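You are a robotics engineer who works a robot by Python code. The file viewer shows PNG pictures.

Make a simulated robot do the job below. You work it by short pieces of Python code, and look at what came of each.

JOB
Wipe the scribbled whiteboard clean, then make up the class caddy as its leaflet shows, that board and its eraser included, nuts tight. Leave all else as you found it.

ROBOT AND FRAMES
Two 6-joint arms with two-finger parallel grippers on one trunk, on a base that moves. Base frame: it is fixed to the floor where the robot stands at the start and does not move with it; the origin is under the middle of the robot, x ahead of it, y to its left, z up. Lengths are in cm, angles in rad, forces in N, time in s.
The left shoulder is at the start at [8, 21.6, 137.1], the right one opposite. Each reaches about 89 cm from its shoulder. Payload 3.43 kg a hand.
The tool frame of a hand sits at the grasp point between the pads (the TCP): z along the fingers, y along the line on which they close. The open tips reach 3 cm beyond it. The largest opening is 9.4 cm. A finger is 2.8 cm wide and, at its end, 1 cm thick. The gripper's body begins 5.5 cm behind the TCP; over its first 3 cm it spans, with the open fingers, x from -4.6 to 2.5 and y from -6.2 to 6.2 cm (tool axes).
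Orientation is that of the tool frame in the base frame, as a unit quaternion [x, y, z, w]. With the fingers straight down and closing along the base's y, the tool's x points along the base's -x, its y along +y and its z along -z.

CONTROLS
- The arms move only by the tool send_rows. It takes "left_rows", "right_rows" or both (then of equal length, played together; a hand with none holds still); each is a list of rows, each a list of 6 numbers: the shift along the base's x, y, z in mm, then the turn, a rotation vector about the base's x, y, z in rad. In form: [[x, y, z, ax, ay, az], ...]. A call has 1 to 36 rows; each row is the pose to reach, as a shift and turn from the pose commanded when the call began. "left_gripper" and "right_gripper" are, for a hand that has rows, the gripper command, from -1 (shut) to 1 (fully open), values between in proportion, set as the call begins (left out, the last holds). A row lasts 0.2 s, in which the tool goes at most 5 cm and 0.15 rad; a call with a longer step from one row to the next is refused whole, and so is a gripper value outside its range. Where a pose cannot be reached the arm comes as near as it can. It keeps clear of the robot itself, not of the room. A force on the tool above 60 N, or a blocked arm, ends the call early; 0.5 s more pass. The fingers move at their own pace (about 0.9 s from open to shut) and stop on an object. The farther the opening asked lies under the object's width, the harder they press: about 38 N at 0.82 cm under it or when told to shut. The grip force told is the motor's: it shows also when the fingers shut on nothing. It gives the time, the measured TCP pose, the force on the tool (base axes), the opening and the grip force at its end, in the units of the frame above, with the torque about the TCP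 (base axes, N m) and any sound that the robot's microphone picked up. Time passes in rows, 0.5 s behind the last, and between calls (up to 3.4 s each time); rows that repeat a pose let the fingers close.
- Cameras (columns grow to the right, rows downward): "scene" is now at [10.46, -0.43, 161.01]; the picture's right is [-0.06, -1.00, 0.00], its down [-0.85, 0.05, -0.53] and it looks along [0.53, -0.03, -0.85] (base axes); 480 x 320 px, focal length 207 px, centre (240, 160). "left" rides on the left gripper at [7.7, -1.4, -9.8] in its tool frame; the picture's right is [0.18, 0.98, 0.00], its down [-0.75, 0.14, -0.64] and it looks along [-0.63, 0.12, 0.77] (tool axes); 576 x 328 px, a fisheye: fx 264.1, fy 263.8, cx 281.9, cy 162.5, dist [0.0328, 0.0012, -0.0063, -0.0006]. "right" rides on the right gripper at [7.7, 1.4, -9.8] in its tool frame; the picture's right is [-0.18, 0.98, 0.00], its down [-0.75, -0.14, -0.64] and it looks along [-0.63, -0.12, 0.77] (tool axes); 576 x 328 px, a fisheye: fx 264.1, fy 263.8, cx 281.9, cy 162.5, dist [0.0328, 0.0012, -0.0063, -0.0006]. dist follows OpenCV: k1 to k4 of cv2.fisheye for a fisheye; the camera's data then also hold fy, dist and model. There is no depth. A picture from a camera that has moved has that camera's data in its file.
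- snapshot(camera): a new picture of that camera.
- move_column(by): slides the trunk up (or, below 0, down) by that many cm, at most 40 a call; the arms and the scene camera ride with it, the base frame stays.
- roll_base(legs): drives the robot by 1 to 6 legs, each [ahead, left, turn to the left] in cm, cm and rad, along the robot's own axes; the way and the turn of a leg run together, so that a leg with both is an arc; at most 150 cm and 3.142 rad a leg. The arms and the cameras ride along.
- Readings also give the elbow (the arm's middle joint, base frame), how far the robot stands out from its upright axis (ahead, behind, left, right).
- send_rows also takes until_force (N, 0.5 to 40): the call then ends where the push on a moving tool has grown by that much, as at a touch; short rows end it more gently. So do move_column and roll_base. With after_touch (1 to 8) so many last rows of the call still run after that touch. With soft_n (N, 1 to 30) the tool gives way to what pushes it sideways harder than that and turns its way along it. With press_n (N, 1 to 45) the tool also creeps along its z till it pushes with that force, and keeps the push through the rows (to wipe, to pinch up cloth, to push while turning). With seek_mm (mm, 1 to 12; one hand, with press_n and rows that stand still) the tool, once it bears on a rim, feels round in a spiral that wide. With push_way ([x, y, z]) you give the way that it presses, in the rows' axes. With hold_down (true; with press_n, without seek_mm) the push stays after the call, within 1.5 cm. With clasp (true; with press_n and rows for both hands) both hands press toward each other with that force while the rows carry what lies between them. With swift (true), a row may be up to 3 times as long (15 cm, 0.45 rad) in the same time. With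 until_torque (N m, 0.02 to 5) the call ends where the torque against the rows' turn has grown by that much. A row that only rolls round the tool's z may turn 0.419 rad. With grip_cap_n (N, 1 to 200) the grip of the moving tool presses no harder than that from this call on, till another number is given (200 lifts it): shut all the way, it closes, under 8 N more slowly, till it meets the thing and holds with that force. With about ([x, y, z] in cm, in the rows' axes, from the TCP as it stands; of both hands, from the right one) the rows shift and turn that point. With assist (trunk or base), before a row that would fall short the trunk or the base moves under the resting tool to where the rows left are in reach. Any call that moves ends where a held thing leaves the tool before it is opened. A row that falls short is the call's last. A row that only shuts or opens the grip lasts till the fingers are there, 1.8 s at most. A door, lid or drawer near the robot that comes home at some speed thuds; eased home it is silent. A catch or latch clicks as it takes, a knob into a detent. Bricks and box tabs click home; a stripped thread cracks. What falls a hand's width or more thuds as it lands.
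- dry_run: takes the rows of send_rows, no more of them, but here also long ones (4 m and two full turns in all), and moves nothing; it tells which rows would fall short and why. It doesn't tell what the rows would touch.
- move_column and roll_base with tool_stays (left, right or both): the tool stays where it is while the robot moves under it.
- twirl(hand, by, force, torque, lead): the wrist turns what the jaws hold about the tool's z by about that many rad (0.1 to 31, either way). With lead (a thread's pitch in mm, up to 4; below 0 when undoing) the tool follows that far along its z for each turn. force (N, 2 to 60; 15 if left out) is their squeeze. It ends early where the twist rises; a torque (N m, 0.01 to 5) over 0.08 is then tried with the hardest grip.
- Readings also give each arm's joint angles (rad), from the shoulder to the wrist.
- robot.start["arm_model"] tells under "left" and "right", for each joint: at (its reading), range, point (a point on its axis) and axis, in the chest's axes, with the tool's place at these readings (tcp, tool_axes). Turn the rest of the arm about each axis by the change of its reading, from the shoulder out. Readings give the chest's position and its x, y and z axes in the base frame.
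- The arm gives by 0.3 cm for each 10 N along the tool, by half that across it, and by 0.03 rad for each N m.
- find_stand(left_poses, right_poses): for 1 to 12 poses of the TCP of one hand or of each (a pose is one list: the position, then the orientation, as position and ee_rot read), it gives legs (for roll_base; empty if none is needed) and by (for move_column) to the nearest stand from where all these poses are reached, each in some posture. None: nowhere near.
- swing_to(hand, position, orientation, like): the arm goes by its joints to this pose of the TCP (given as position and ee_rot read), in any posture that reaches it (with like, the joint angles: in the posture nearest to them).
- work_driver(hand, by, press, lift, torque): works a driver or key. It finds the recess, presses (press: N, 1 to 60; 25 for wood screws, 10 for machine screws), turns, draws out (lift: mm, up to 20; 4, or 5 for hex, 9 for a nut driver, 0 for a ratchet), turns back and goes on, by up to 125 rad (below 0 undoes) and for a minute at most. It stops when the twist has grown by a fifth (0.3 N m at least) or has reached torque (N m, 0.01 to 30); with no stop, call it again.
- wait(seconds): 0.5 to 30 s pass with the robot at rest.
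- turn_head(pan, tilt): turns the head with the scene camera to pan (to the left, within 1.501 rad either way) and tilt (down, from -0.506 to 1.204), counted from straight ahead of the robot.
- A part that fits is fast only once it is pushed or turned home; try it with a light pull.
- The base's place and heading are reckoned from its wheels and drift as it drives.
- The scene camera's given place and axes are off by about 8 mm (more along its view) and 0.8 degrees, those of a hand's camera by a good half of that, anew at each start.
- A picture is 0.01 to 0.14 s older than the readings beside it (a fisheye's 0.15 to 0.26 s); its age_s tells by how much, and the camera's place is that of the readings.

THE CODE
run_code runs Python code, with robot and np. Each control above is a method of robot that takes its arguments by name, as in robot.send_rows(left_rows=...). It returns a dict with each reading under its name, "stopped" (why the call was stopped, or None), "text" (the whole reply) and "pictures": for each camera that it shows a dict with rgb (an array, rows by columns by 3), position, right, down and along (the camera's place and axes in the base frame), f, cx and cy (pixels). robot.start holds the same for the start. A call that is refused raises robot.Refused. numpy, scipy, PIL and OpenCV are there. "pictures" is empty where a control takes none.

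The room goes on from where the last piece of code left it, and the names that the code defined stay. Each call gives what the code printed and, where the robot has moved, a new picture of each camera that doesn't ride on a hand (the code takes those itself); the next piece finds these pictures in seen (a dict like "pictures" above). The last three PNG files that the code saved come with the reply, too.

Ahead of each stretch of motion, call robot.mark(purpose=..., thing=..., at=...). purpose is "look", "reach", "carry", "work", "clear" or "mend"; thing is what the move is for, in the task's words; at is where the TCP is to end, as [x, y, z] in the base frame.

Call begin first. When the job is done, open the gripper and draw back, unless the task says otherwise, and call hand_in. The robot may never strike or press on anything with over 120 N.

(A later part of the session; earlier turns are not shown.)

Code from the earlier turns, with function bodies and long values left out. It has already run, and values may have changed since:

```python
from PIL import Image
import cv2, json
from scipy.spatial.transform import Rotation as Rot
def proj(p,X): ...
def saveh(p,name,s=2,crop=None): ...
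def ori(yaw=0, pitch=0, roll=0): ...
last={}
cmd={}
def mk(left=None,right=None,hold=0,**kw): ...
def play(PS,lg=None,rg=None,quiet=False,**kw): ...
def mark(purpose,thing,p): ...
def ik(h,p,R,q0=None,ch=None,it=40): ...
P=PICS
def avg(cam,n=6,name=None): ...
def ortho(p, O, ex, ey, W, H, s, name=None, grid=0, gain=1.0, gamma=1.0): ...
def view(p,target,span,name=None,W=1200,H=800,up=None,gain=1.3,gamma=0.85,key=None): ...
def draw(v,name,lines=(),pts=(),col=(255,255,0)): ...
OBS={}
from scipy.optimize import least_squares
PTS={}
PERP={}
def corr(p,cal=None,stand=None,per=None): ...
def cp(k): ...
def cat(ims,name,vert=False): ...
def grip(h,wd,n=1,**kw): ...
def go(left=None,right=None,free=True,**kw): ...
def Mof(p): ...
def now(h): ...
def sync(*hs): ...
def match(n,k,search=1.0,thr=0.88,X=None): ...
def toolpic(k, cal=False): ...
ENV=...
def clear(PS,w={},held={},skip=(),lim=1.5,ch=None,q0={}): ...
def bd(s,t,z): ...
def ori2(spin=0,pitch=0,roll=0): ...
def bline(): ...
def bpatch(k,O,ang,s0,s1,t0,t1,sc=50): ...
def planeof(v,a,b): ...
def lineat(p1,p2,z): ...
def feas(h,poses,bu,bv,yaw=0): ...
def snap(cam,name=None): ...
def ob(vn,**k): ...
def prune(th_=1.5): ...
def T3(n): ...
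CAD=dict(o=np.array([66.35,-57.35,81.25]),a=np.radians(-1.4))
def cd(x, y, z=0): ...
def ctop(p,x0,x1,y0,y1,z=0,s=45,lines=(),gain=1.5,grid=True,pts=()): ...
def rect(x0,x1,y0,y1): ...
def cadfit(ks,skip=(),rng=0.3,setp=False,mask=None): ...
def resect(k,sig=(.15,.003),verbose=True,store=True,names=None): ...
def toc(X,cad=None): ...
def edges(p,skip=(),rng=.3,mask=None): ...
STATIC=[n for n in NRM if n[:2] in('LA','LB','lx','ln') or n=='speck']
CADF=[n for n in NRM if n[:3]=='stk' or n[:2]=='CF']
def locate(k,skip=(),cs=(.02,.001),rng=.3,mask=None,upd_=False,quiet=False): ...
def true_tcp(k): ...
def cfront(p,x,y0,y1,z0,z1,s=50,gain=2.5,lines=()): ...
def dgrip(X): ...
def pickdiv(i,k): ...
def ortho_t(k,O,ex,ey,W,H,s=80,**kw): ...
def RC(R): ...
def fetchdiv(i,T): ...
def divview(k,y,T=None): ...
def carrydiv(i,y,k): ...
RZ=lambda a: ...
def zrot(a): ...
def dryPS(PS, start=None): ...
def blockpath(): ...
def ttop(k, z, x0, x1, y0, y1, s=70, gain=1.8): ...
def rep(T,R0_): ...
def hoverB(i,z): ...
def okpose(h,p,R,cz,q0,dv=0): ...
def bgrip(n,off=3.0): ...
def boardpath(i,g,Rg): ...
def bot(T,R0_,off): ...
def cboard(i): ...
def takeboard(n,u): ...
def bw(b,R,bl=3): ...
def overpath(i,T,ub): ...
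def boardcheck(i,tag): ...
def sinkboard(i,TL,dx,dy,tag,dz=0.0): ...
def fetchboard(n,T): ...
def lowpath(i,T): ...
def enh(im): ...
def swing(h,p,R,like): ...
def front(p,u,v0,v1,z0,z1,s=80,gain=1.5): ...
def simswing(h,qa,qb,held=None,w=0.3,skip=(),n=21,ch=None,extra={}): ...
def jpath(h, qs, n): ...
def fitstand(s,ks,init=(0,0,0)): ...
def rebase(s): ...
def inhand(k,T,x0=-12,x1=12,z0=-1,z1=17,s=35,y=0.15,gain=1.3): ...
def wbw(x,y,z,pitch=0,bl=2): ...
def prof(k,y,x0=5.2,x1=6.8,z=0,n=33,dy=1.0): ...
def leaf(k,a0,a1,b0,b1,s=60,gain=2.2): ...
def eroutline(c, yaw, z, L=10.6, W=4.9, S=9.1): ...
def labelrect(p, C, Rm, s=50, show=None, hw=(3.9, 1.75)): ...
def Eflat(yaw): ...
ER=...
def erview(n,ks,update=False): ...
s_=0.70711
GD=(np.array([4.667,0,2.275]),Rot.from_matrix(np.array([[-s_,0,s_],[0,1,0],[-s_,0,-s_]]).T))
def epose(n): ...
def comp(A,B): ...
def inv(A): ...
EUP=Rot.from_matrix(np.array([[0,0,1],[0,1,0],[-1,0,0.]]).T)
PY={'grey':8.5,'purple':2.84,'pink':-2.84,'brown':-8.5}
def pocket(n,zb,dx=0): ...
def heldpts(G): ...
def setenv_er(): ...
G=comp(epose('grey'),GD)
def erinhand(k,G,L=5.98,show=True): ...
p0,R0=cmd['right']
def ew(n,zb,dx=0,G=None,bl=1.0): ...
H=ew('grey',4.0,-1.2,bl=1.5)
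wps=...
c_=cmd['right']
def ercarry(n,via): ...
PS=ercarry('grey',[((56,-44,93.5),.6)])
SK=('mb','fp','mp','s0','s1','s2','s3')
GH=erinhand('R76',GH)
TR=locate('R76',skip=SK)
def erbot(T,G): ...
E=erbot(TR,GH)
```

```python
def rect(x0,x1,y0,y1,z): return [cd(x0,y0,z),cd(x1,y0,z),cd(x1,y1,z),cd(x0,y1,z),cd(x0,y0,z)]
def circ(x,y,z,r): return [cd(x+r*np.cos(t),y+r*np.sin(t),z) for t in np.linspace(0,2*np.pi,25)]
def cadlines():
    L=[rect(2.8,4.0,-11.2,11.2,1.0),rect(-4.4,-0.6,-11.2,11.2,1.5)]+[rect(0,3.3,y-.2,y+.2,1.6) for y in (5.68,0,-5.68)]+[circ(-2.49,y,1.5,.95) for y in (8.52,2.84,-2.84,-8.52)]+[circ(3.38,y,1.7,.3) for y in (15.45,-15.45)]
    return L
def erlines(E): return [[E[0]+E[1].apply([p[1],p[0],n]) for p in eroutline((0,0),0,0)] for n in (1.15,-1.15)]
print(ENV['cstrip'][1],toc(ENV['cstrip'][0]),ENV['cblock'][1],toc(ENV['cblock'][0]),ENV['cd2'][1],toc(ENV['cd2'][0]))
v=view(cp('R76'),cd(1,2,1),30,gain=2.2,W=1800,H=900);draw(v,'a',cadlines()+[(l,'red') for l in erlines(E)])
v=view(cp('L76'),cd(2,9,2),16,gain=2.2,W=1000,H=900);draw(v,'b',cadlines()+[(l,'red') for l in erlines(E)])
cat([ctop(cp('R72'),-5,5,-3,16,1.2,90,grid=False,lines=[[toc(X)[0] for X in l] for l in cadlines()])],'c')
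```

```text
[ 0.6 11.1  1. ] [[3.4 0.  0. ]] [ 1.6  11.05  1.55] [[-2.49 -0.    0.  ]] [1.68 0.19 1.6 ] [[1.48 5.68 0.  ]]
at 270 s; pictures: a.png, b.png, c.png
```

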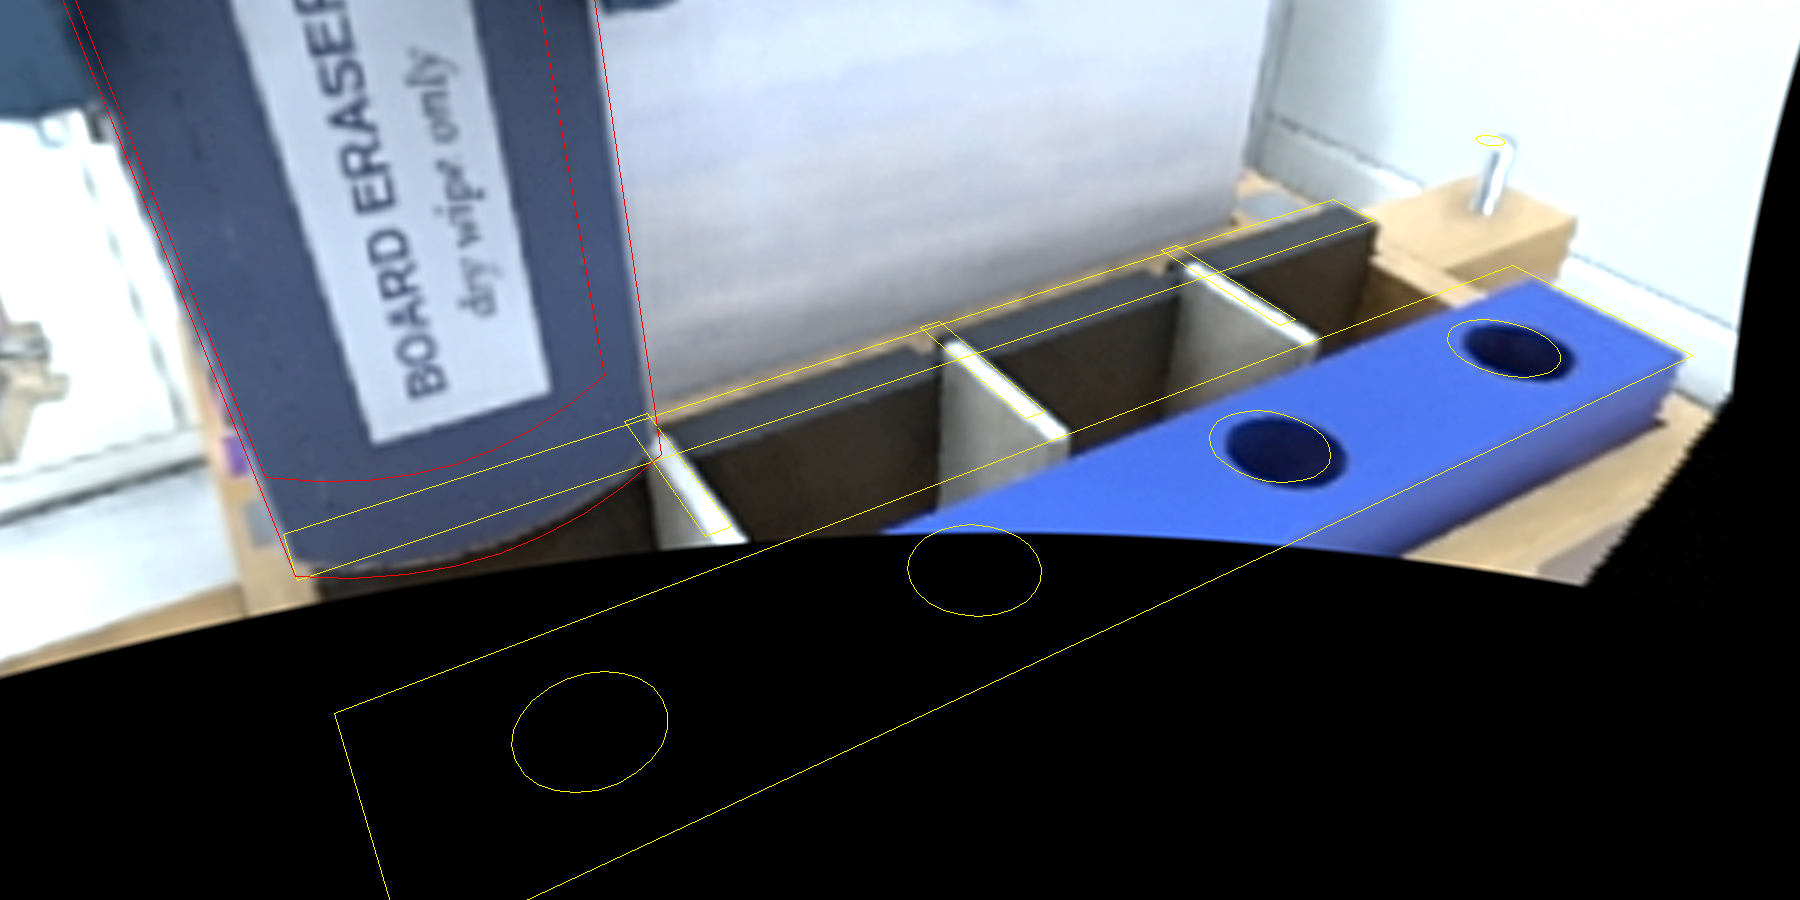

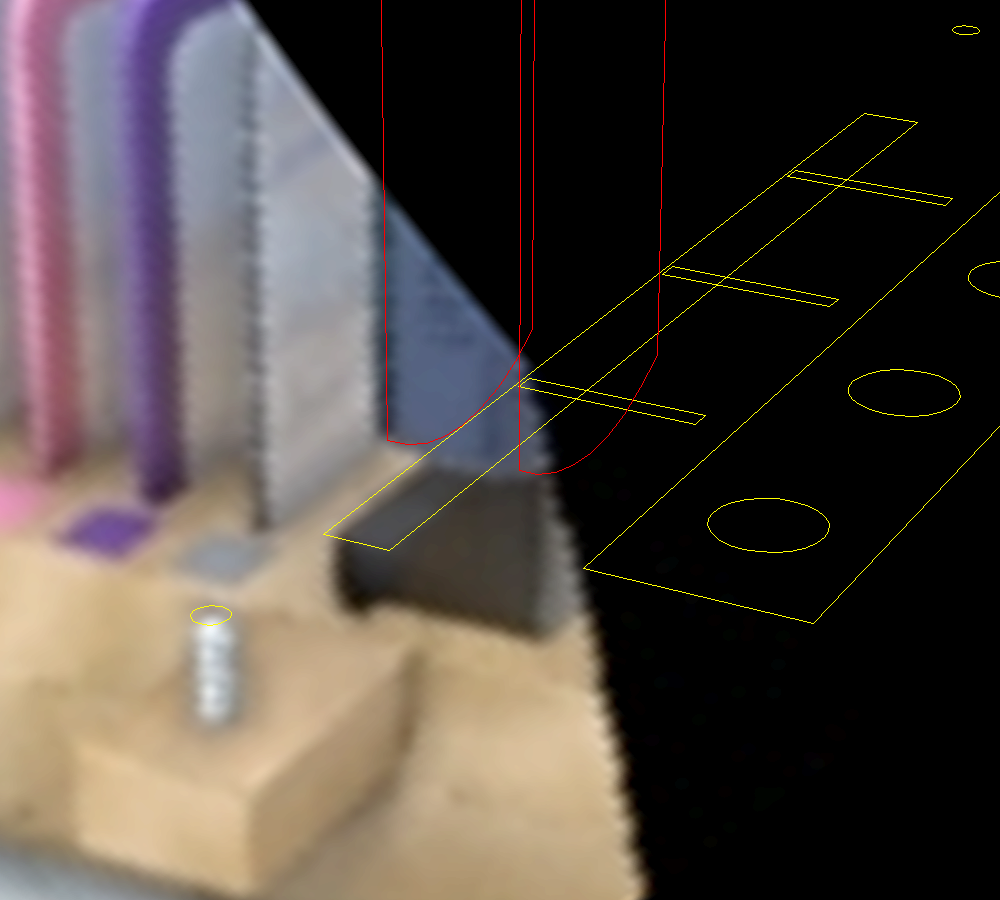

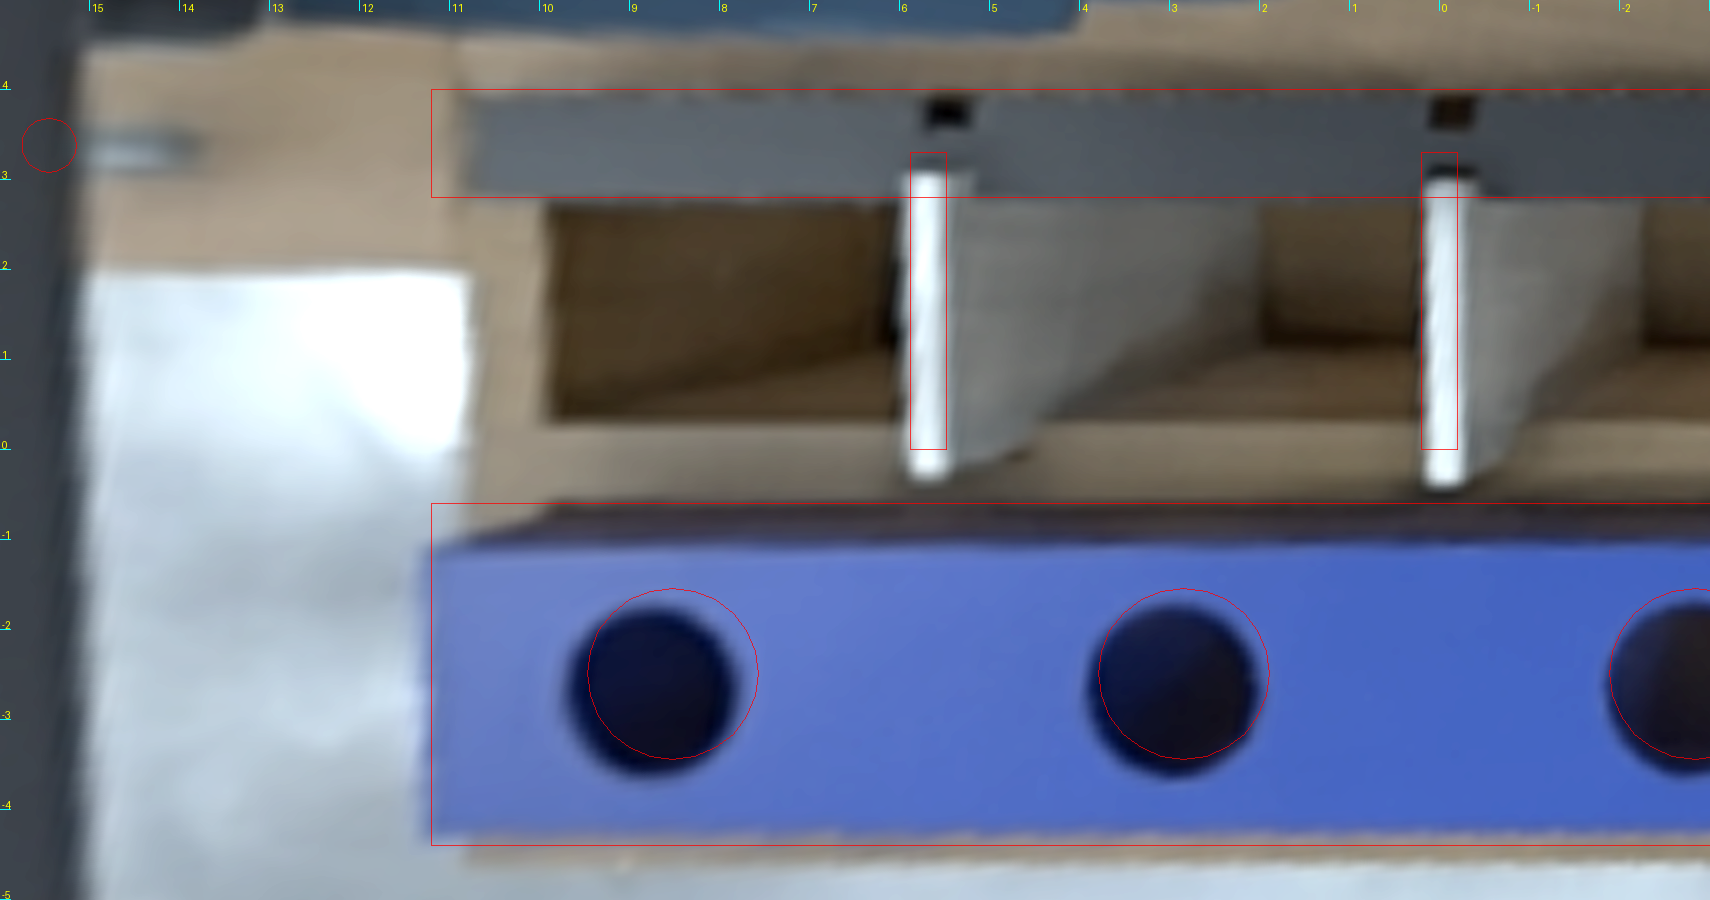

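```python
HY=[8.52,2.84,-2.84,-8.52];HZ=1.5;HX=-2.49
def holefit(p,i,s=60,z=None):
    z=HZ if z is None else z;R_=1.6;O=cd(HX+R_,HY[i]+R_,z);ex=cd(0,-1)-cd(0,0);ey=cd(-1,0)-cd(0,0)
    im=ortho(p,O,ex,ey,2*R_,2*R_,s).astype(np.float32);g=cv2.GaussianBlur(im[...,2]-0.5*im[...,0],(0,0),1.5);c=np.array([R_*s-.5]*2)
    for it in range(3):
        pts=[];rs=np.linspace(0.5,1.35,35)*s
        for t in np.linspace(0,2*np.pi,48,endpoint=False):
            d=np.array([np.cos(t),np.sin(t)]);xy=(c+rs[:,None]*d).astype(np.float32);pr=cv2.remap(g,xy[None,:,0],xy[None,:,1],cv2.INTER_LINEAR)[0]
            col=cv2.remap(im,xy[None,-3:,0],xy[None,-3:,1],cv2.INTER_LINEAR)[0].mean(0)
            if col[2]<1.6*col[0] or col[2]<50 or pr[-3:].mean()<1.8*pr[:3].mean()+5: continue
            gr=np.diff(pr);j=gr.argmax()
            if j<2 or j>31: continue
            m=np.clip(gr-.4*gr[j],0,None);pts.append(c+d*(m*(rs[1:]+rs[:-1])/2).sum()/m.sum())
        if len(pts)<26: return None
        pts=np.array(pts);r=least_squares(lambda x:np.linalg.norm(pts-x[:2],axis=1)-x[2],np.r_[c,.9*s],loss='cauchy');c=r.x[:2]
    if not .78<r.x[2]/s<1.05 or np.median(np.abs(r.fun))>2: return None
    return O+(c[0]+.5)/s*ex+(c[1]+.5)/s*ey,r.x[2]/s
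locate('R60',skip=SK)
for k in ('R60','R68','R69','R70','R71','R72','R76','S73','R73'):
    out=[]
    for i in range(4):
        h_=holefit(cp(k),i);out.append(None if h_ is None else ((toc(h_[0])[0]-[HX,HY[i],HZ])[:2].round(2).tolist(),round(h_[1],2)))
    print(k,toc(cp(k)['position'])[0].round(1),out)
```

```text
R60 edges 0 static 9 cad 10 med [None, np.float64(0.14), np.float64(0.19)] dpos [ 0.08  0.01 -0.02] drot [ 0.    -0.001  0.   ] dcad [-0.  0.] 0.0
R60 [-24.6  -2.7  19.6] [([0.0, 0.07], np.float64(0.92)), ([0.02, 0.06], np.float64(0.92)), ([0.04, 0.04], np.float64(0.92)), ([0.05, 0.02], np.float64(0.92))]
R68 [-14.4  -7.8  27.4] [([-0.01, -0.07], np.float64(0.9)), ([0.03, -0.07], np.float64(0.93)), ([0.05, -0.06], np.float64(0.93)), None]
R69 [ 4.2 -7.7 25.6] [([-0.03, -0.07], np.float64(0.92)), ([-0.01, -0.07], np.float64(0.93)), ([0.01, -0.07], np.float64(0.93)), None]
R70 [ 4.3 -7.8 25. ] [([-0.04, -0.05], np.float64(0.93)), ([-0.02, -0.05], np.float64(0.93)), ([0.0, -0.05], np.float64(0.94)), None]
R71 [ 4.1 -7.8 24.9] [([-0.02, -0.07], np.float64(0.93)), ([-0.01, -0.07], np.float64(0.93)), ([0.02, -0.05], np.float64(0.94)), None]
R72 [ 4.1 -7.9 19.7] [([-0.09, -0.04], np.float64(0.93)), ([-0.08, -0.05], np.float64(0.94)), ([-0.06, -0.05], np.float64(0.94)), None]
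R76 [-13.1  10.4  13.6] [None, None, ([-0.24, -0.1], np.float64(0.94)), ([-0.22, -0.12], np.float64(0.93))]
S73 [-35.   27.1  86.8] [None, None, None, ([-0.36, -0.12], np.float64(0.86))]
R73 [-12.9  15.   13.4] [None, None, None, None]
at 270 s; pictures: none, as the robot has not moved
```

```python
HOL=[np.array([HX+dx,y-0.03,HZ]) for dx,y in zip((-.02,0,.02,.04),HY)]
def loc2(k,extra=(),holes=range(4),quiet=False,sig=(.15,.003)):
    p=P[k];PERP.pop(k,None);x=np.zeros(6)
    for it in range(2):
        ob=[(PTS[n],m,0.7) for n in STATIC+CADF if n in PTS and len(OBS[n])>=3 for m in [match(n,k)] if m];ns=len(ob)
        for i in holes:
            h_=holefit(cp(k),i)
            if h_ is not None: ob.append((cd(*HOL[i]),proj(cp(k),h_[0])[0],0.3))
        ob+=list(extra)
        if not ob: break
        X=np.array([o[0] for o in ob]);uv=np.array([o[1] for o in ob]);sg=np.array([o[2] for o in ob])[:,None]
        rb=lambda r:np.sign(r)*np.sqrt(4*np.log1p(r*r/4))
        f=lambda x:np.r_[rb(((proj(corr(p,per=x),X)-uv)/sg).ravel()),x[:3]/sig[0],x[3:]/sig[1]]
        r=least_squares(f,x,x_scale=np.r_[[.1]*3,[.002]*3]);x=r.x;PERP[k]=x
    M=Mof(corr(p))
    if ob and not quiet:
        res=proj(cp(k),X)-uv;print(k,'pts',ns,'+',len(ob)-ns,'med',np.median(np.abs(res)).round(2),'near res',res[ns:].round(1).tolist(),'dpos',(M@x[:3]).round(2),'drot',(M@x[3:]).round(4))
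    if p['cam']!='scene': return true_tcp(k)
TR=loc2('R76');E=erbot(TR,GH)
v=view(cp('R76'),cd(1,2,1),30,gain=2.2,W=1800,H=900);draw(v,'a',cadlines()+[(l,'red') for l in erlines(E)])
v=view(cp('L76'),cd(2,9,2),16,gain=2.2,W=1000,H=900);draw(v,'b',cadlines()+[(l,'red') for l in erlines(E)])
```

```text
R76 pts 9 + 2 med 0.07 near res [[0.1, 0.1], [0.0, -0.0]] dpos [0.37 0.1  0.12] drot [ 0.001 -0.002  0.002]
bottom [1.99 8.69 2.07] top [ 1.98  8.68 12.67] rot [ 0.001 -0.     0.004]
at 270 s; pictures: a.png, b.png
```

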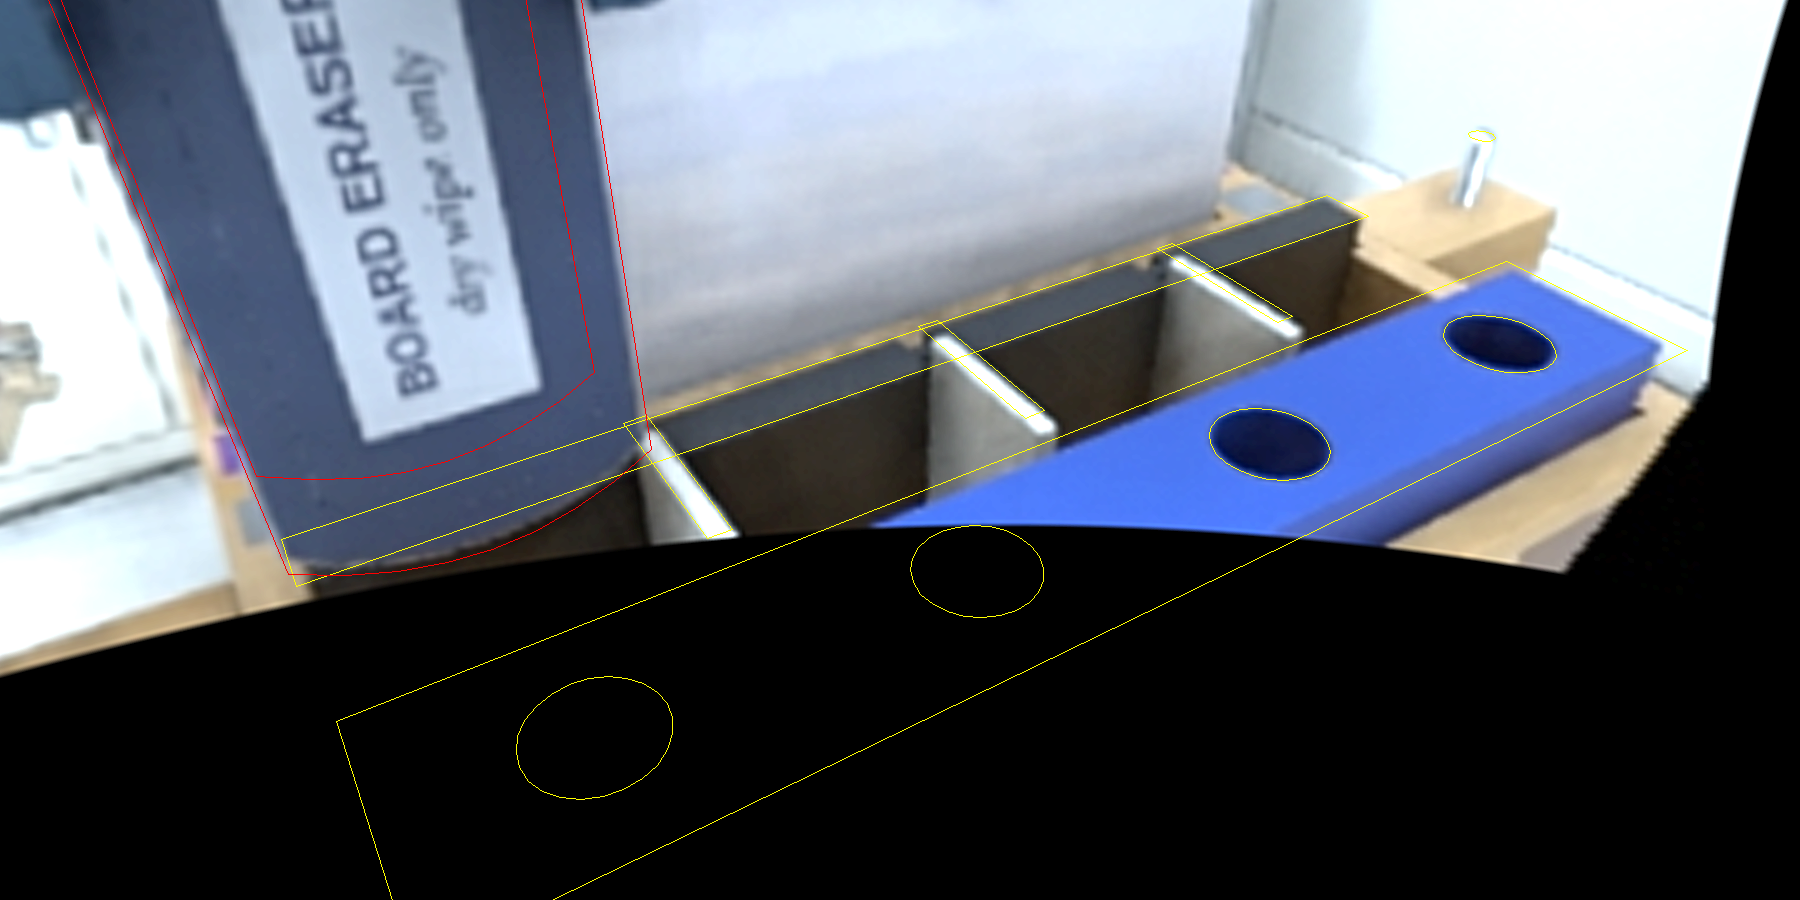

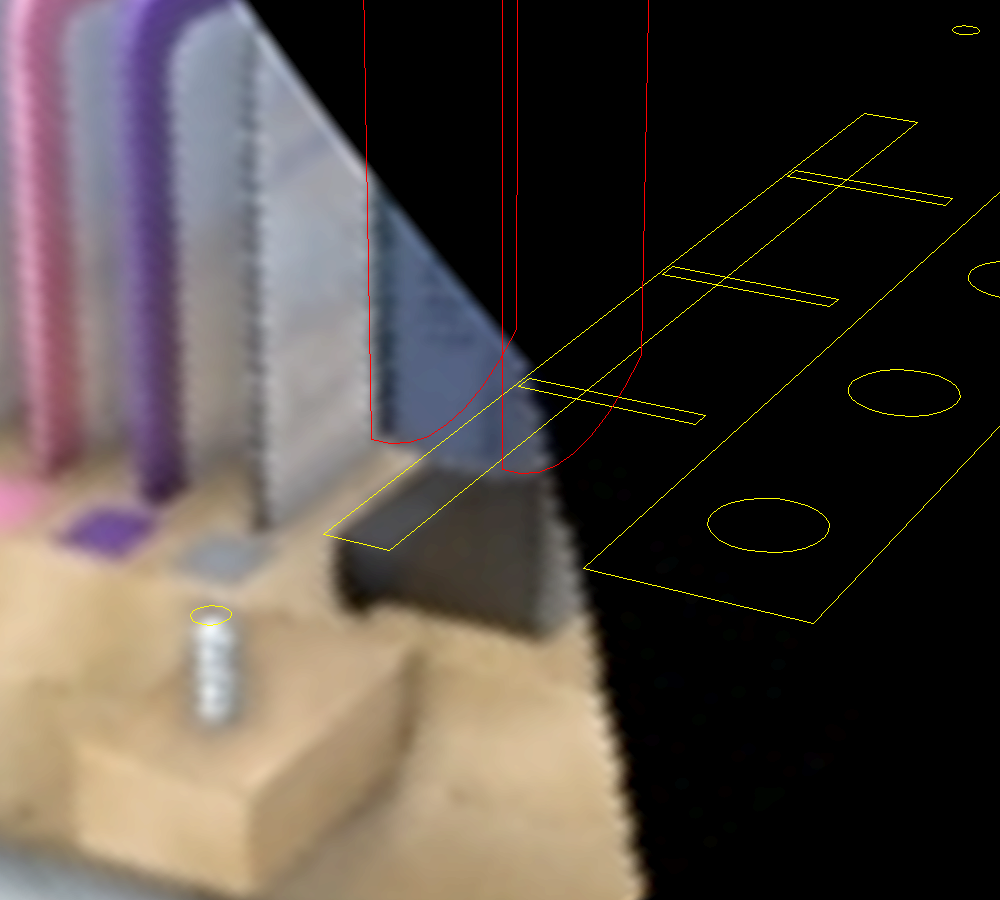

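```python
def ersink(n,T,G,dx,dy,zend=-5.5,v=0.5):
    E=comp(T,inv(G));b=toc(E[0]+E[1].apply([-5.3,0,0]))[0];cmd['right']=T
    d=lambda z:T[0]+cd(dx,dy,z-b[2])-cd(0,0,0)
    go(None,[(d(b[2]-0.25),T[1],0),(d(zend),T[1])],free=False,v=v,until_force=3)
ersink('grey',TR,GH,-0.52,-0.24)
avg('right',4,'R77');TR=loc2('R77');E=erbot(TR,GH);erbot(now('right'),GH);saveh(P['R77'],'a.png')
```

```text
right p [ 65.78 -48.56  86.03] z [ 0.705 -0.017 -0.709] y [ 0.023  1.    -0.001] F [-0.7 -0.6  1.4] Tq [ 0.04 -0.01 -0.02] w 4.87 gf 37.7 q [-0.14 -0.32  0.    1.76 -0.16 -0.67  0.23]
t 274.0 stopped stopped in row 18 (right hand): the force on the tool changed by as much as was asked; the commanded pose now lies on the row's line, as far along as the tool got chest [ 21.  -29.  143.7] ["right joints allow a turn about the tool's z of: [2.793, -3.142]", "stopped in row 18 (right hand): the force on the tool changed by as much as was asked; the commanded pose now lies on the row's line, as far along as the tool got"]
R77 pts 12 + 4 med 0.35 near res [[-0.4, 0.0], [-0.3, 0.2], [-0.1, 0.2], [-0.2, 0.3]] dpos [ 0.39  0.11 -0.01] drot [ 0.    -0.001 -0.001]
bottom [ 1.46  8.55 -5.2 ] top [1.46 8.53 5.4 ] rot [ 0.002 -0.001  0.003]
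bottom [ 1.07  8.44 -5.2 ] top [1.07 8.42 5.4 ] rot [0.002 0.    0.004]
at 274 s; pictures: scene, a.png
```

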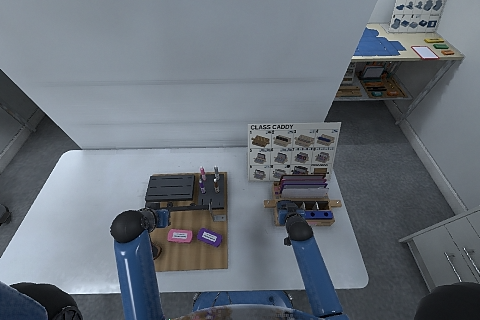

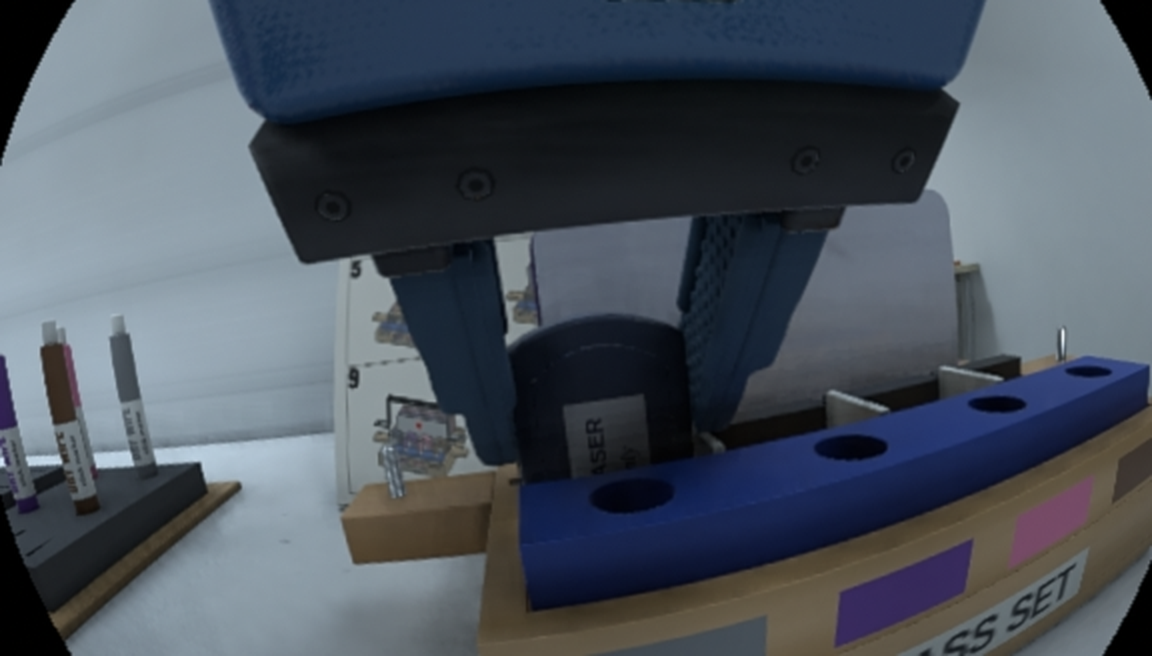

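```python
GL=(np.array([-1.5,0,2.2]),Rot.from_matrix(np.array([[-1,0,0],[0,1,0],[0,0,-1.]]).T))
GR=(np.array([5.8,0,0]),Rot.from_matrix(np.array([[0,-1,0],[0,0,1],[-1,0,0.]]).T))
def erseated(n): ENV[{'grey':'geraser'}.get(n,n)]=(cd(1.45,PY[n],0.15),np.array([1.15,2.45,5.3]),RZ(CAD['a']))
erseated('grey')
sync();p0,R0=cmd['right']
Gp=comp(epose('pink'),GD);prep=(Gp[0]-3.0*Gp[1].apply([0,0,1])+[0,0,1.5],Gp[1])
Gb=comp(epose('brown'),GL);preb=(Gb[0]+[0,0,4.5],Gb[1])
wr=[(p0+[-4,0,4.5],R0,2),(np.array([55,-33,91.]),ori2(-45,25,25),6),(prep[0]+[-1,-3,4],prep[1],3),prep]
wl=[(np.array([54,9,93.]),ori(-80,8),5),preb]
PS=mk(wl,wr,v=4,w=.13)
clear(PS,w={'right':6.8,'left':6.8},lim=2.5);dryPS(PS)
P2={'left':[Gb],'right':[Gp]};clear(P2,w={'right':6.8,'left':6.8},lim=2.5,q0={'left':[.6,0,0,1.5,0,-1.4,2],'right':[-.8,0,0,1.5,1,-1,1.9]})
print(dryPS({h:PS[h]+P2[h] for h in PS}))
```

```text
22 rows; near: {('right', 'fing', 'geraser'): (0.82, 0), ('right', 'fing', 'cd2'): (1.35, 0), ('right', 'fing', 'cblock'): (1.1, 0), ('right', 'fing', 'hbar'): (2.2, 21), ('right', 'body', 'hbar'): (2.16, 21), ('right', 'fing', 'pink'): (1.97, 21)} | IK trouble: [] | q end {'left': [0.65, -0.11, 0.0, 1.7, -0.0, -1.59, -2.72], 'right': [-0.78, 0.14, 0.0, 1.2, 0.69, -0.83, 2.07]}
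dry: every row is in reach
1 rows; near: {('left', 'fing', 'table'): (1.0, 0), ('left', 'fing', 'tray'): (0.35, 0), ('left', 'fing', 'brown'): (0.95, 0), ('right', 'fing', 'table'): (1.0, 0), ('right', 'fing', 'tray'): (0.35, 0), ('right', 'fing', 'purple'): (1.84, 0), ('right', 'fing', 'pink'): (0.95, 0), ('right', 'body', 'hbar'): (2.39, 0), ('right', 'hump', 'purple'): (1.76, 0)} | IK trouble: [('left', 0, 0.0, -0.56, 6)] | q end {'left': [0.65, -0.09, 0.0, 1.54, -0.0, -1.45, 3.56], 'right': [-0.82, 0.25, 0.0, 0.92, 0.8, -0.68, 1.94]}
dry: every row is in reach
True
at 274 s; pictures: scene
```

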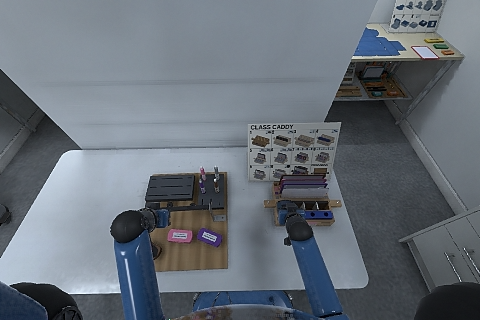

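```python
n=len(PS['right']);PS={'right':[cmd['right']]*3+PS['right'],'left':mk(wl,None,n=n+3)['left']}
mark('reach','pink and brown erasers',Gp[0])
play(PS,lg=6.8,rg=6.8)
avg('right',5,'R78');avg('left',5,'L78');avg('scene',4,'S78')
cat([Image.fromarray(P[k]['rgb']).resize((922,525)).rotate(180) for k in ('L78','R78')],'a')
cat(erview('pink',['R78'])+erview('brown',['L78']),'b');print(now('right')[0],prep[0],now('left')[0],preb[0])
```

```text
right p [57.83 -9.86 82.94] z [ 0.057  0.704 -0.708] y [ 0.996 -0.086 -0.005] F [-0.5 -0.1  0.9] Tq [0.01 0.05 0.  ] w 6.78 gf 0.1 q [-0.78  0.14  0.    1.2   0.7  -0.83  2.07]
left p [54.97 11.01 83.78] z [-0.004 -0.002 -1.   ] y [ 0.869 -0.495 -0.002] F [ 0.7 -0.6  1. ] Tq [-0.01  0.01  0.03] w 6.85 gf 0.1 q [ 0.66 -0.11  0.    1.7   0.   -1.6  -2.72]
t 279.5 stopped None chest [ 21.  -29.  143.7] ["left joints allow a turn about the tool's z of: [0.175, -5.585]", "right joints allow a turn about the tool's z of: [0.873, -5.061]"]
pink R78 [58.16 -3.44 78.1 ] -6.3 L 6.01 W 2.21
brown L78 [54.22 10.43 78.1 ] -27.9 L 2.69 W 3.5
[57.995 -9.832 82.855] [57.808 -9.862 82.846] [55.078 10.826 83.781] [55.05  10.699 83.65 ]
at 279 s; pictures: scene, a.png, b.png
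```

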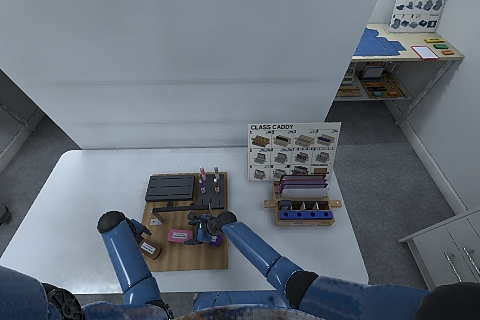

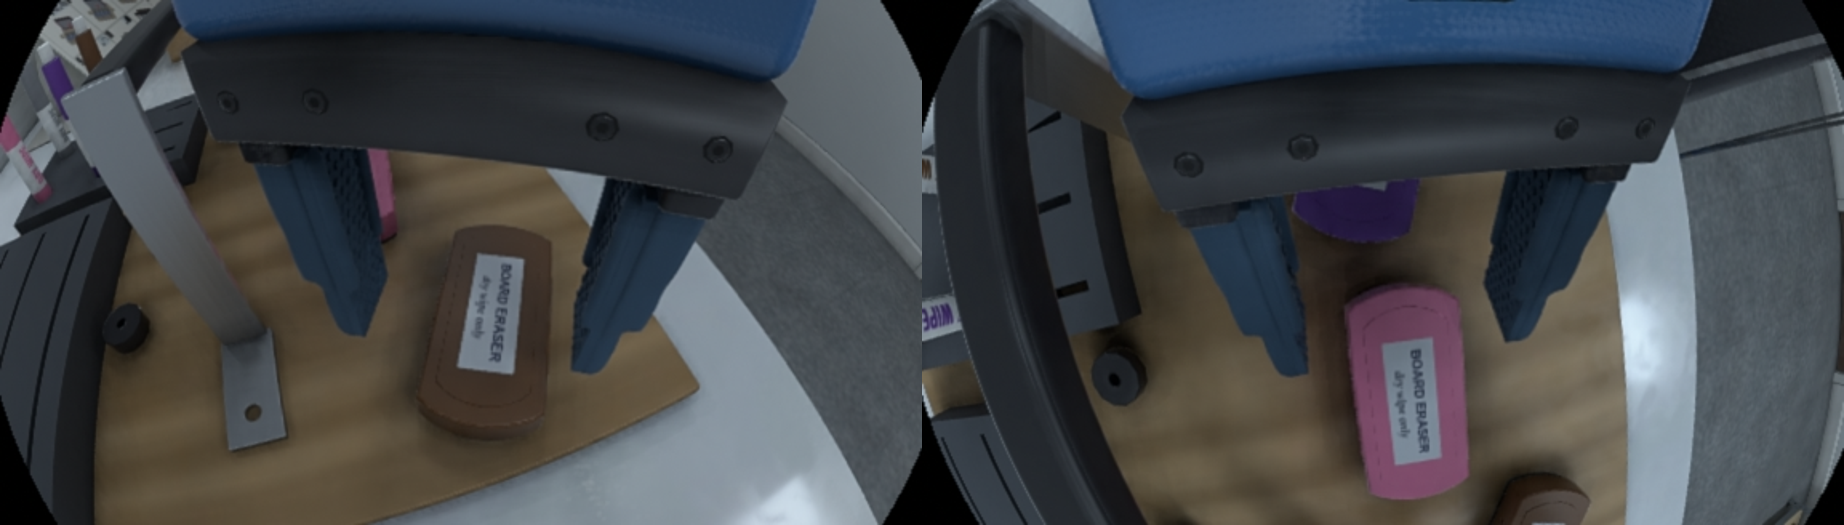

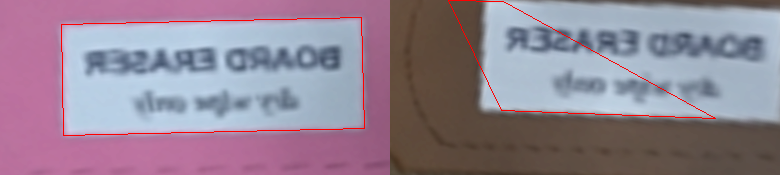

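```python
c,y=ER['brown'];Rm=Eflat(y);ER['brown']=[c+0.95*Rm[:,0]-0.45*Rm[:,1],y+2.5]
cat(erview('brown',['L78'],True)+erview('brown',['L78'],True)+erview('pink',['R78'],True),'b')
setenv_er();erseated('grey')
Gp=comp(epose('pink'),GD);Gb=comp(epose('brown'),GL);sync()
PS=mk([(Gb[0]+[0,0,2.5],Gb[1],1),Gb],[(Gp[0]+[0,-.5,1.2],Gp[1],1),Gp],v=1.2)
clear(PS,w={'right':6.8,'left':6.8},lim=1.5);dryPS(PS)
```

```text
brown L78 [53.33  8.82 78.1 ] -27.8 L 6.07 W 2.24
brown L78 [53.33  8.82 78.1 ] -27.8 L 6.07 W 2.24
pink R78 [58.16 -3.44 78.1 ] -6.3 L 6.01 W 2.21
7 rows; near: {('right', 'fing', 'pink'): (0.76, 2), ('left', 'fing', 'brown'): (0.94, 3), ('left', 'fing', 'tray'): (0.35, 6), ('right', 'fing', 'tray'): (0.35, 6), ('left', 'fing', 'table'): (1.0, 6), ('right', 'fing', 'table'): (1.0, 6), ('right', 'fing', 'purple'): (1.49, 6)} | IK trouble: [] | q end {'left': [0.66, -0.12, 0.0, 1.57, -0.0, -1.45, -2.69], 'right': [-0.82, 0.22, 0.0, 0.96, 0.78, -0.67, 1.98]}
dry: every row is in reach
at 279 s; pictures: scene, b.png
```

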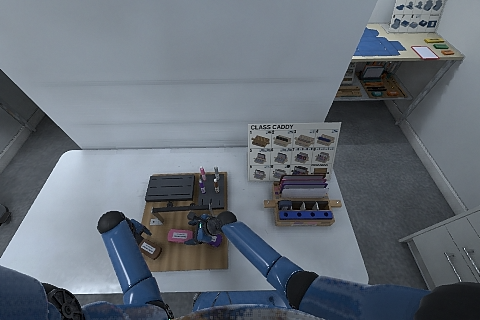

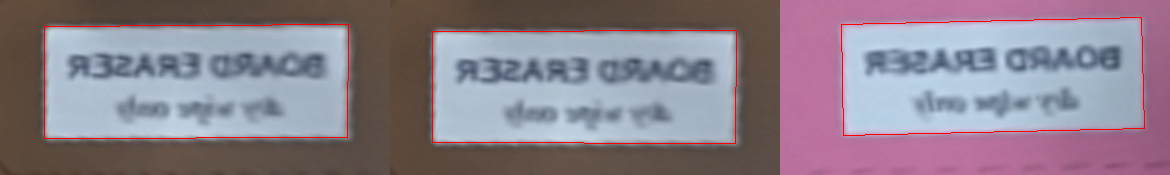

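```python
def erscale(n,k):
    c,y=ER[n];p=cp(k);cs,I=labelrect(p,c,Eflat(y));d=(cs[1]-cs[0]+cs[2]-cs[3])/2
    ER[n]=[p['position']+(cs.mean(0)-p['position'])*5.98/np.linalg.norm(d),np.degrees(np.arctan2(d[0],-d[1]))];print(n,ER[n]);return I
erscale('brown','L78');erscale('pink','R78')
Gp=comp(epose('pink'),GD);Gb=comp(epose('brown'),GL)
PS=mk([(Gb[0]+[0,0,2.5],Gb[1],1),Gb],[(Gp[0]+[0,-.5,1.2],Gp[1],1),Gp],v=1.2)
play(PS,until_force=4)
if not last['stopped']:
    play({h:[cmd[h]]*4 for h in cmd},lg=0,rg=0)
    avg('right',5,'R79');avg('left',5,'L79');GH=erinhand('R79',GD);GHL=erinhand('L79',GL)
    cat([Image.fromarray(P[k]['rgb']).resize((922,525)).rotate(180) for k in ('L79','R79')],'a')
```

```text
brown [array([53.396,  8.951, 78.32 ]), np.float64(-27.798518379025595)]
pink [array([58.166, -3.482, 78.189]), np.float64(-6.245257224852285)]
left p [54.08 10.25 79.28] z [ 0.003  0.006 -1.   ] y [ 0.881 -0.472 -0.   ] F [ 1.2  0.  -0.2] Tq [0.   0.01 0.  ] w 6.85 gf 0.0 q [ 0.66 -0.12  0.    1.57 -0.   -1.44 -2.7 ]
right p [57.31 -8.28 79.3 ] z [ 0.084  0.708 -0.701] y [ 0.994 -0.113  0.005] F [-0.3 -1.4  0. ] Tq [-0.01  0.05  0.  ] w 6.78 gf 0.1 q [-0.83  0.21  0.    0.97  0.78 -0.66  1.98]
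t 281.8 stopped None chest [ 21.  -29.  143.7] ["left joints allow a turn about the tool's z of: [0.175, -5.585]", "right joints allow a turn about the tool's z of: [1.047, -4.887]"]
left p [54.03 10.28 79.3 ] z [ 0.003  0.006 -1.   ] y [ 0.881 -0.472 -0.   ] F [-0.7 -0.6  0.5] Tq [ 0.02 -0.02  0.02] w 4.89 gf 38.3 q [ 0.66 -0.12  0.    1.57 -0.   -1.44 -2.7 ]
right p [57.31 -8.16 79.17] z [ 0.082  0.709 -0.701] y [ 0.994 -0.112  0.003] F [-0.1  0.   0. ] Tq [ 0.01 -0.01  0.06] w 4.85 gf 38.3 q [-0.83  0.21  0.    0.97  0.78 -0.66  1.97]
t 283.4 stopped None chest [ 21.  -29.  143.7] ['left_mean force: [0.04, -0.35, 0.3]', 'right_mean force: [-0.15, -0.01, -0.05]', "left joints allow a turn about the tool's z of: [0.175, -5.585]", "right joints allow a turn about the tool's z of: [1.047, -4.887]"]
tool in eraser [ 4.77 -0.02  2.25] rot [-0.    -0.     0.004] W ends 2.208 2.216
tool in eraser [-1.39  0.02  2.1 ] rot [-0.    -0.    -0.007] W ends 2.184 2.194
at 283 s; pictures: scene, a.png
```

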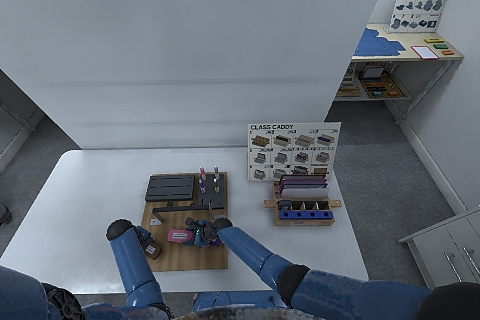

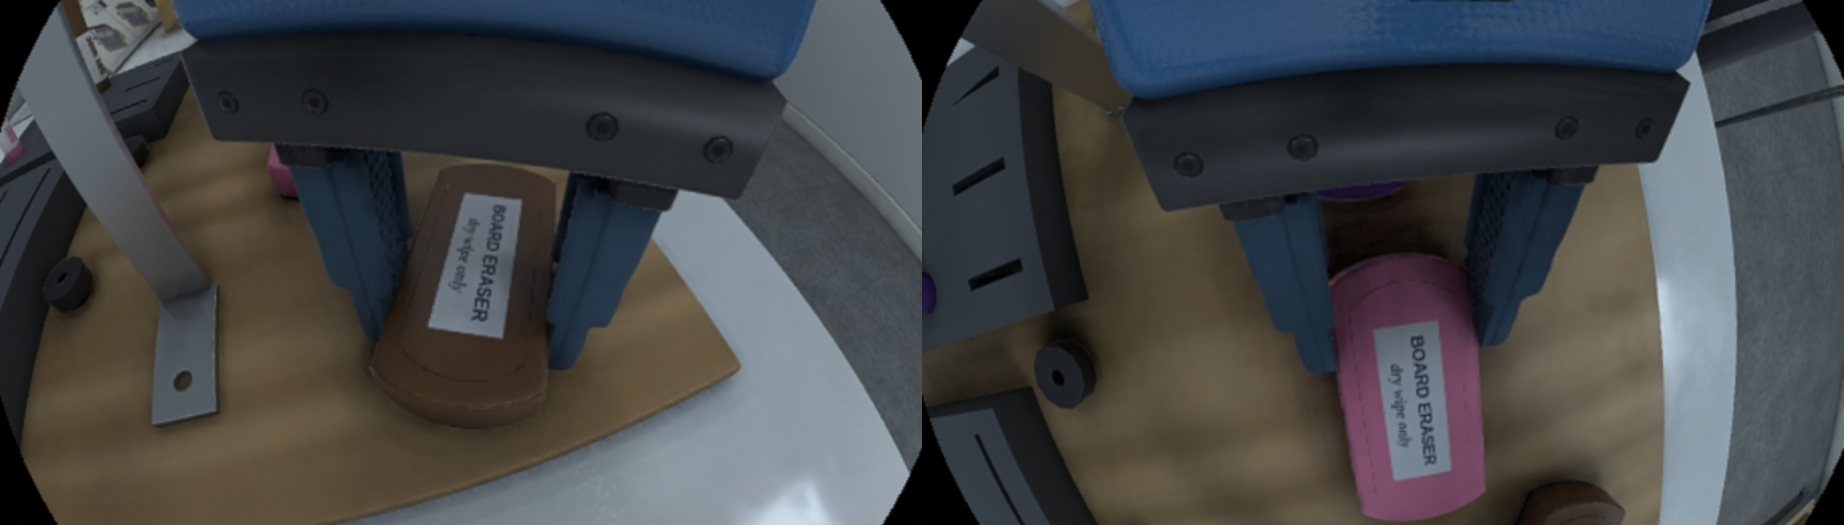

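```python
HO=(np.array([53,-27,89.5]),Rot.from_matrix(np.array([[0,-s_,s_],[1,0,0],[0,s_,s_]]).T))
KOFF=np.array([0.40,0.14,0.1])
def ew(n,zb,dx=0,G=None,bl=1.0): T=comp(pocket(n,zb,dx-0.03),G or GH);return (T[0]-KOFF,T[1],bl)
PY={'grey':8.47,'purple':2.8,'pink':-2.87,'brown':-8.53}
sync()
PS=ercarry('pink',[((54,-20,90),.2),((55,-50,94),.8)]);n=len(PS['right'])
HL=comp(HO,GHL);pl,Rl=cmd['left']
PS['left']=mk([(pl+[0,0,6],Rl,3),(np.array([53,-5,90.5]),Rot.from_rotvec((HL[1]*Rl.inv()).as_rotvec()*.55)*Rl,5),HL],None,n=n)['left']
clear(PS,held={'right':heldpts(GH),'left':heldpts(GHL)},skip=('pink','brown'),lim=2);dryPS(PS)
HR=comp(HO,GR);print(HR[0],ik('right',*HR,q0=[0,0,0,1.8,.7,-1.5,0],it=100))
```

```text
27 rows; near: {('left', 'fing', 'table'): (1.68, 0), ('left', 'fing', 'tray'): (1.03, 0), ('left', 'held', 'table'): (1.41, 0), ('left', 'held', 'tray'): (0.76, 0), ('right', 'fing', 'tray'): (1.47, 0), ('right', 'fing', 'purple'): (1.93, 0), ('right', 'held', 'table'): (1.78, 0), ('right', 'held', 'tray'): (1.13, 0), ('right', 'held', 'purple'): (1.45, 0), 'hands': (3.35, 0), ('right', 'held', 'cblock'): (0.91, 26), ('right', 'held', 'cd0'): (0.4, 26), ('right', 'held', 'cd1'): (0.55, 26), ('right', 'held', 'cstrip'): (1.16, 26)} | IK trouble: [] | q end {'right': [0.34, -0.31, 0.0, 1.98, 0.3, -0.94, -0.43], 'left': [-0.07, -0.33, 0.0, 1.9, 0.78, -1.5, -1.51]}
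dry: every row is in reach
[ 53.    -31.101  93.601] (array([-0.236, -0.289,  0.   ,  1.981,  0.766, -1.511,  0.233]), np.float64(0.0006663284543958618), np.float64(0.4956830107096928), 5)
at 283 s; pictures: scene
```

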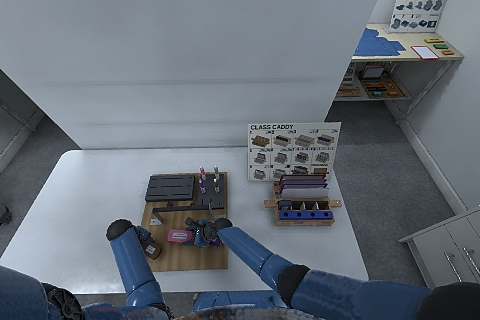

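```python
mark('carry','pink and brown erasers',ew('pink',-5.1)[0])
play(PS)
avg('right',6,'R80');avg('left',6,'L80')
GH=erinhand('R80',GH);GHL=erinhand('L80',GHL);TR=loc2('R80');TLh=loc2('L80')
E=erbot(TR,GH);erbot(now('right'),GH)
v=view(cp('R80'),cd(1,-1,1),30,gain=2.2,W=1800,H=900);draw(v,'a',cadlines()+[(l,'red') for l in erlines(E)])
v=view(cp('L80'),cd(2,-2,3),16,gain=2.2,W=1000,H=900);draw(v,'b',cadlines()+[(l,'red') for l in erlines(E)])
saveh(P['L80'],'c.png')
```

```text
right p [ 65.48 -59.92  93.18] z [ 0.708 -0.024 -0.705] y [ 0.03   1.    -0.004] F [ 0.   1.  -0.6] Tq [-0.01  0.01  0.02] w 4.85 gf 38.1 q [ 0.34 -0.32  0.    1.99  0.29 -0.93 -0.42]
left p [ 52.96 -24.38  90.08] z [-0.004 -0.709 -0.705] y [ 1.    -0.004 -0.001] F [-0.3  0.   0.1] Tq [ 0.03 -0.02  0.03] w 4.89 gf 38.1 q [-0.07 -0.33  0.    1.9   0.79 -1.51 -1.51]
t 289.3 stopped None chest [ 21.  -29.  143.7] ["left joints allow a turn about the tool's z of: [1.396, -4.363]", "right joints allow a turn about the tool's z of: [3.316, -2.443]"]
tool in eraser [ 4.78 -0.02  2.25] rot [0. 0. 0.] W ends 2.207 2.215
tool in eraser [-1.38  0.02  2.09] rot [0. 0. 0.] W ends 2.188 2.193
R80 pts 14 + 0 med 0.22 near res [] dpos [ 0.17  0.11 -0.  ] drot [ 0.    -0.     0.001]
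L80 pts 42 + 0 med 0.11 near res [] dpos [ 0.28  0.05 -0.12] drot [0.004 0.001 0.004]
bottom [ 1.23 -2.92  1.97] top [ 1.2  -2.91 12.57] rot [-0.001 -0.002 -0.002]
bottom [ 1.06 -3.04  1.97] top [ 1.04 -3.03 12.57] rot [-0.001 -0.002 -0.003]
at 289 s; pictures: scene, a.png, b.png, c.png
```

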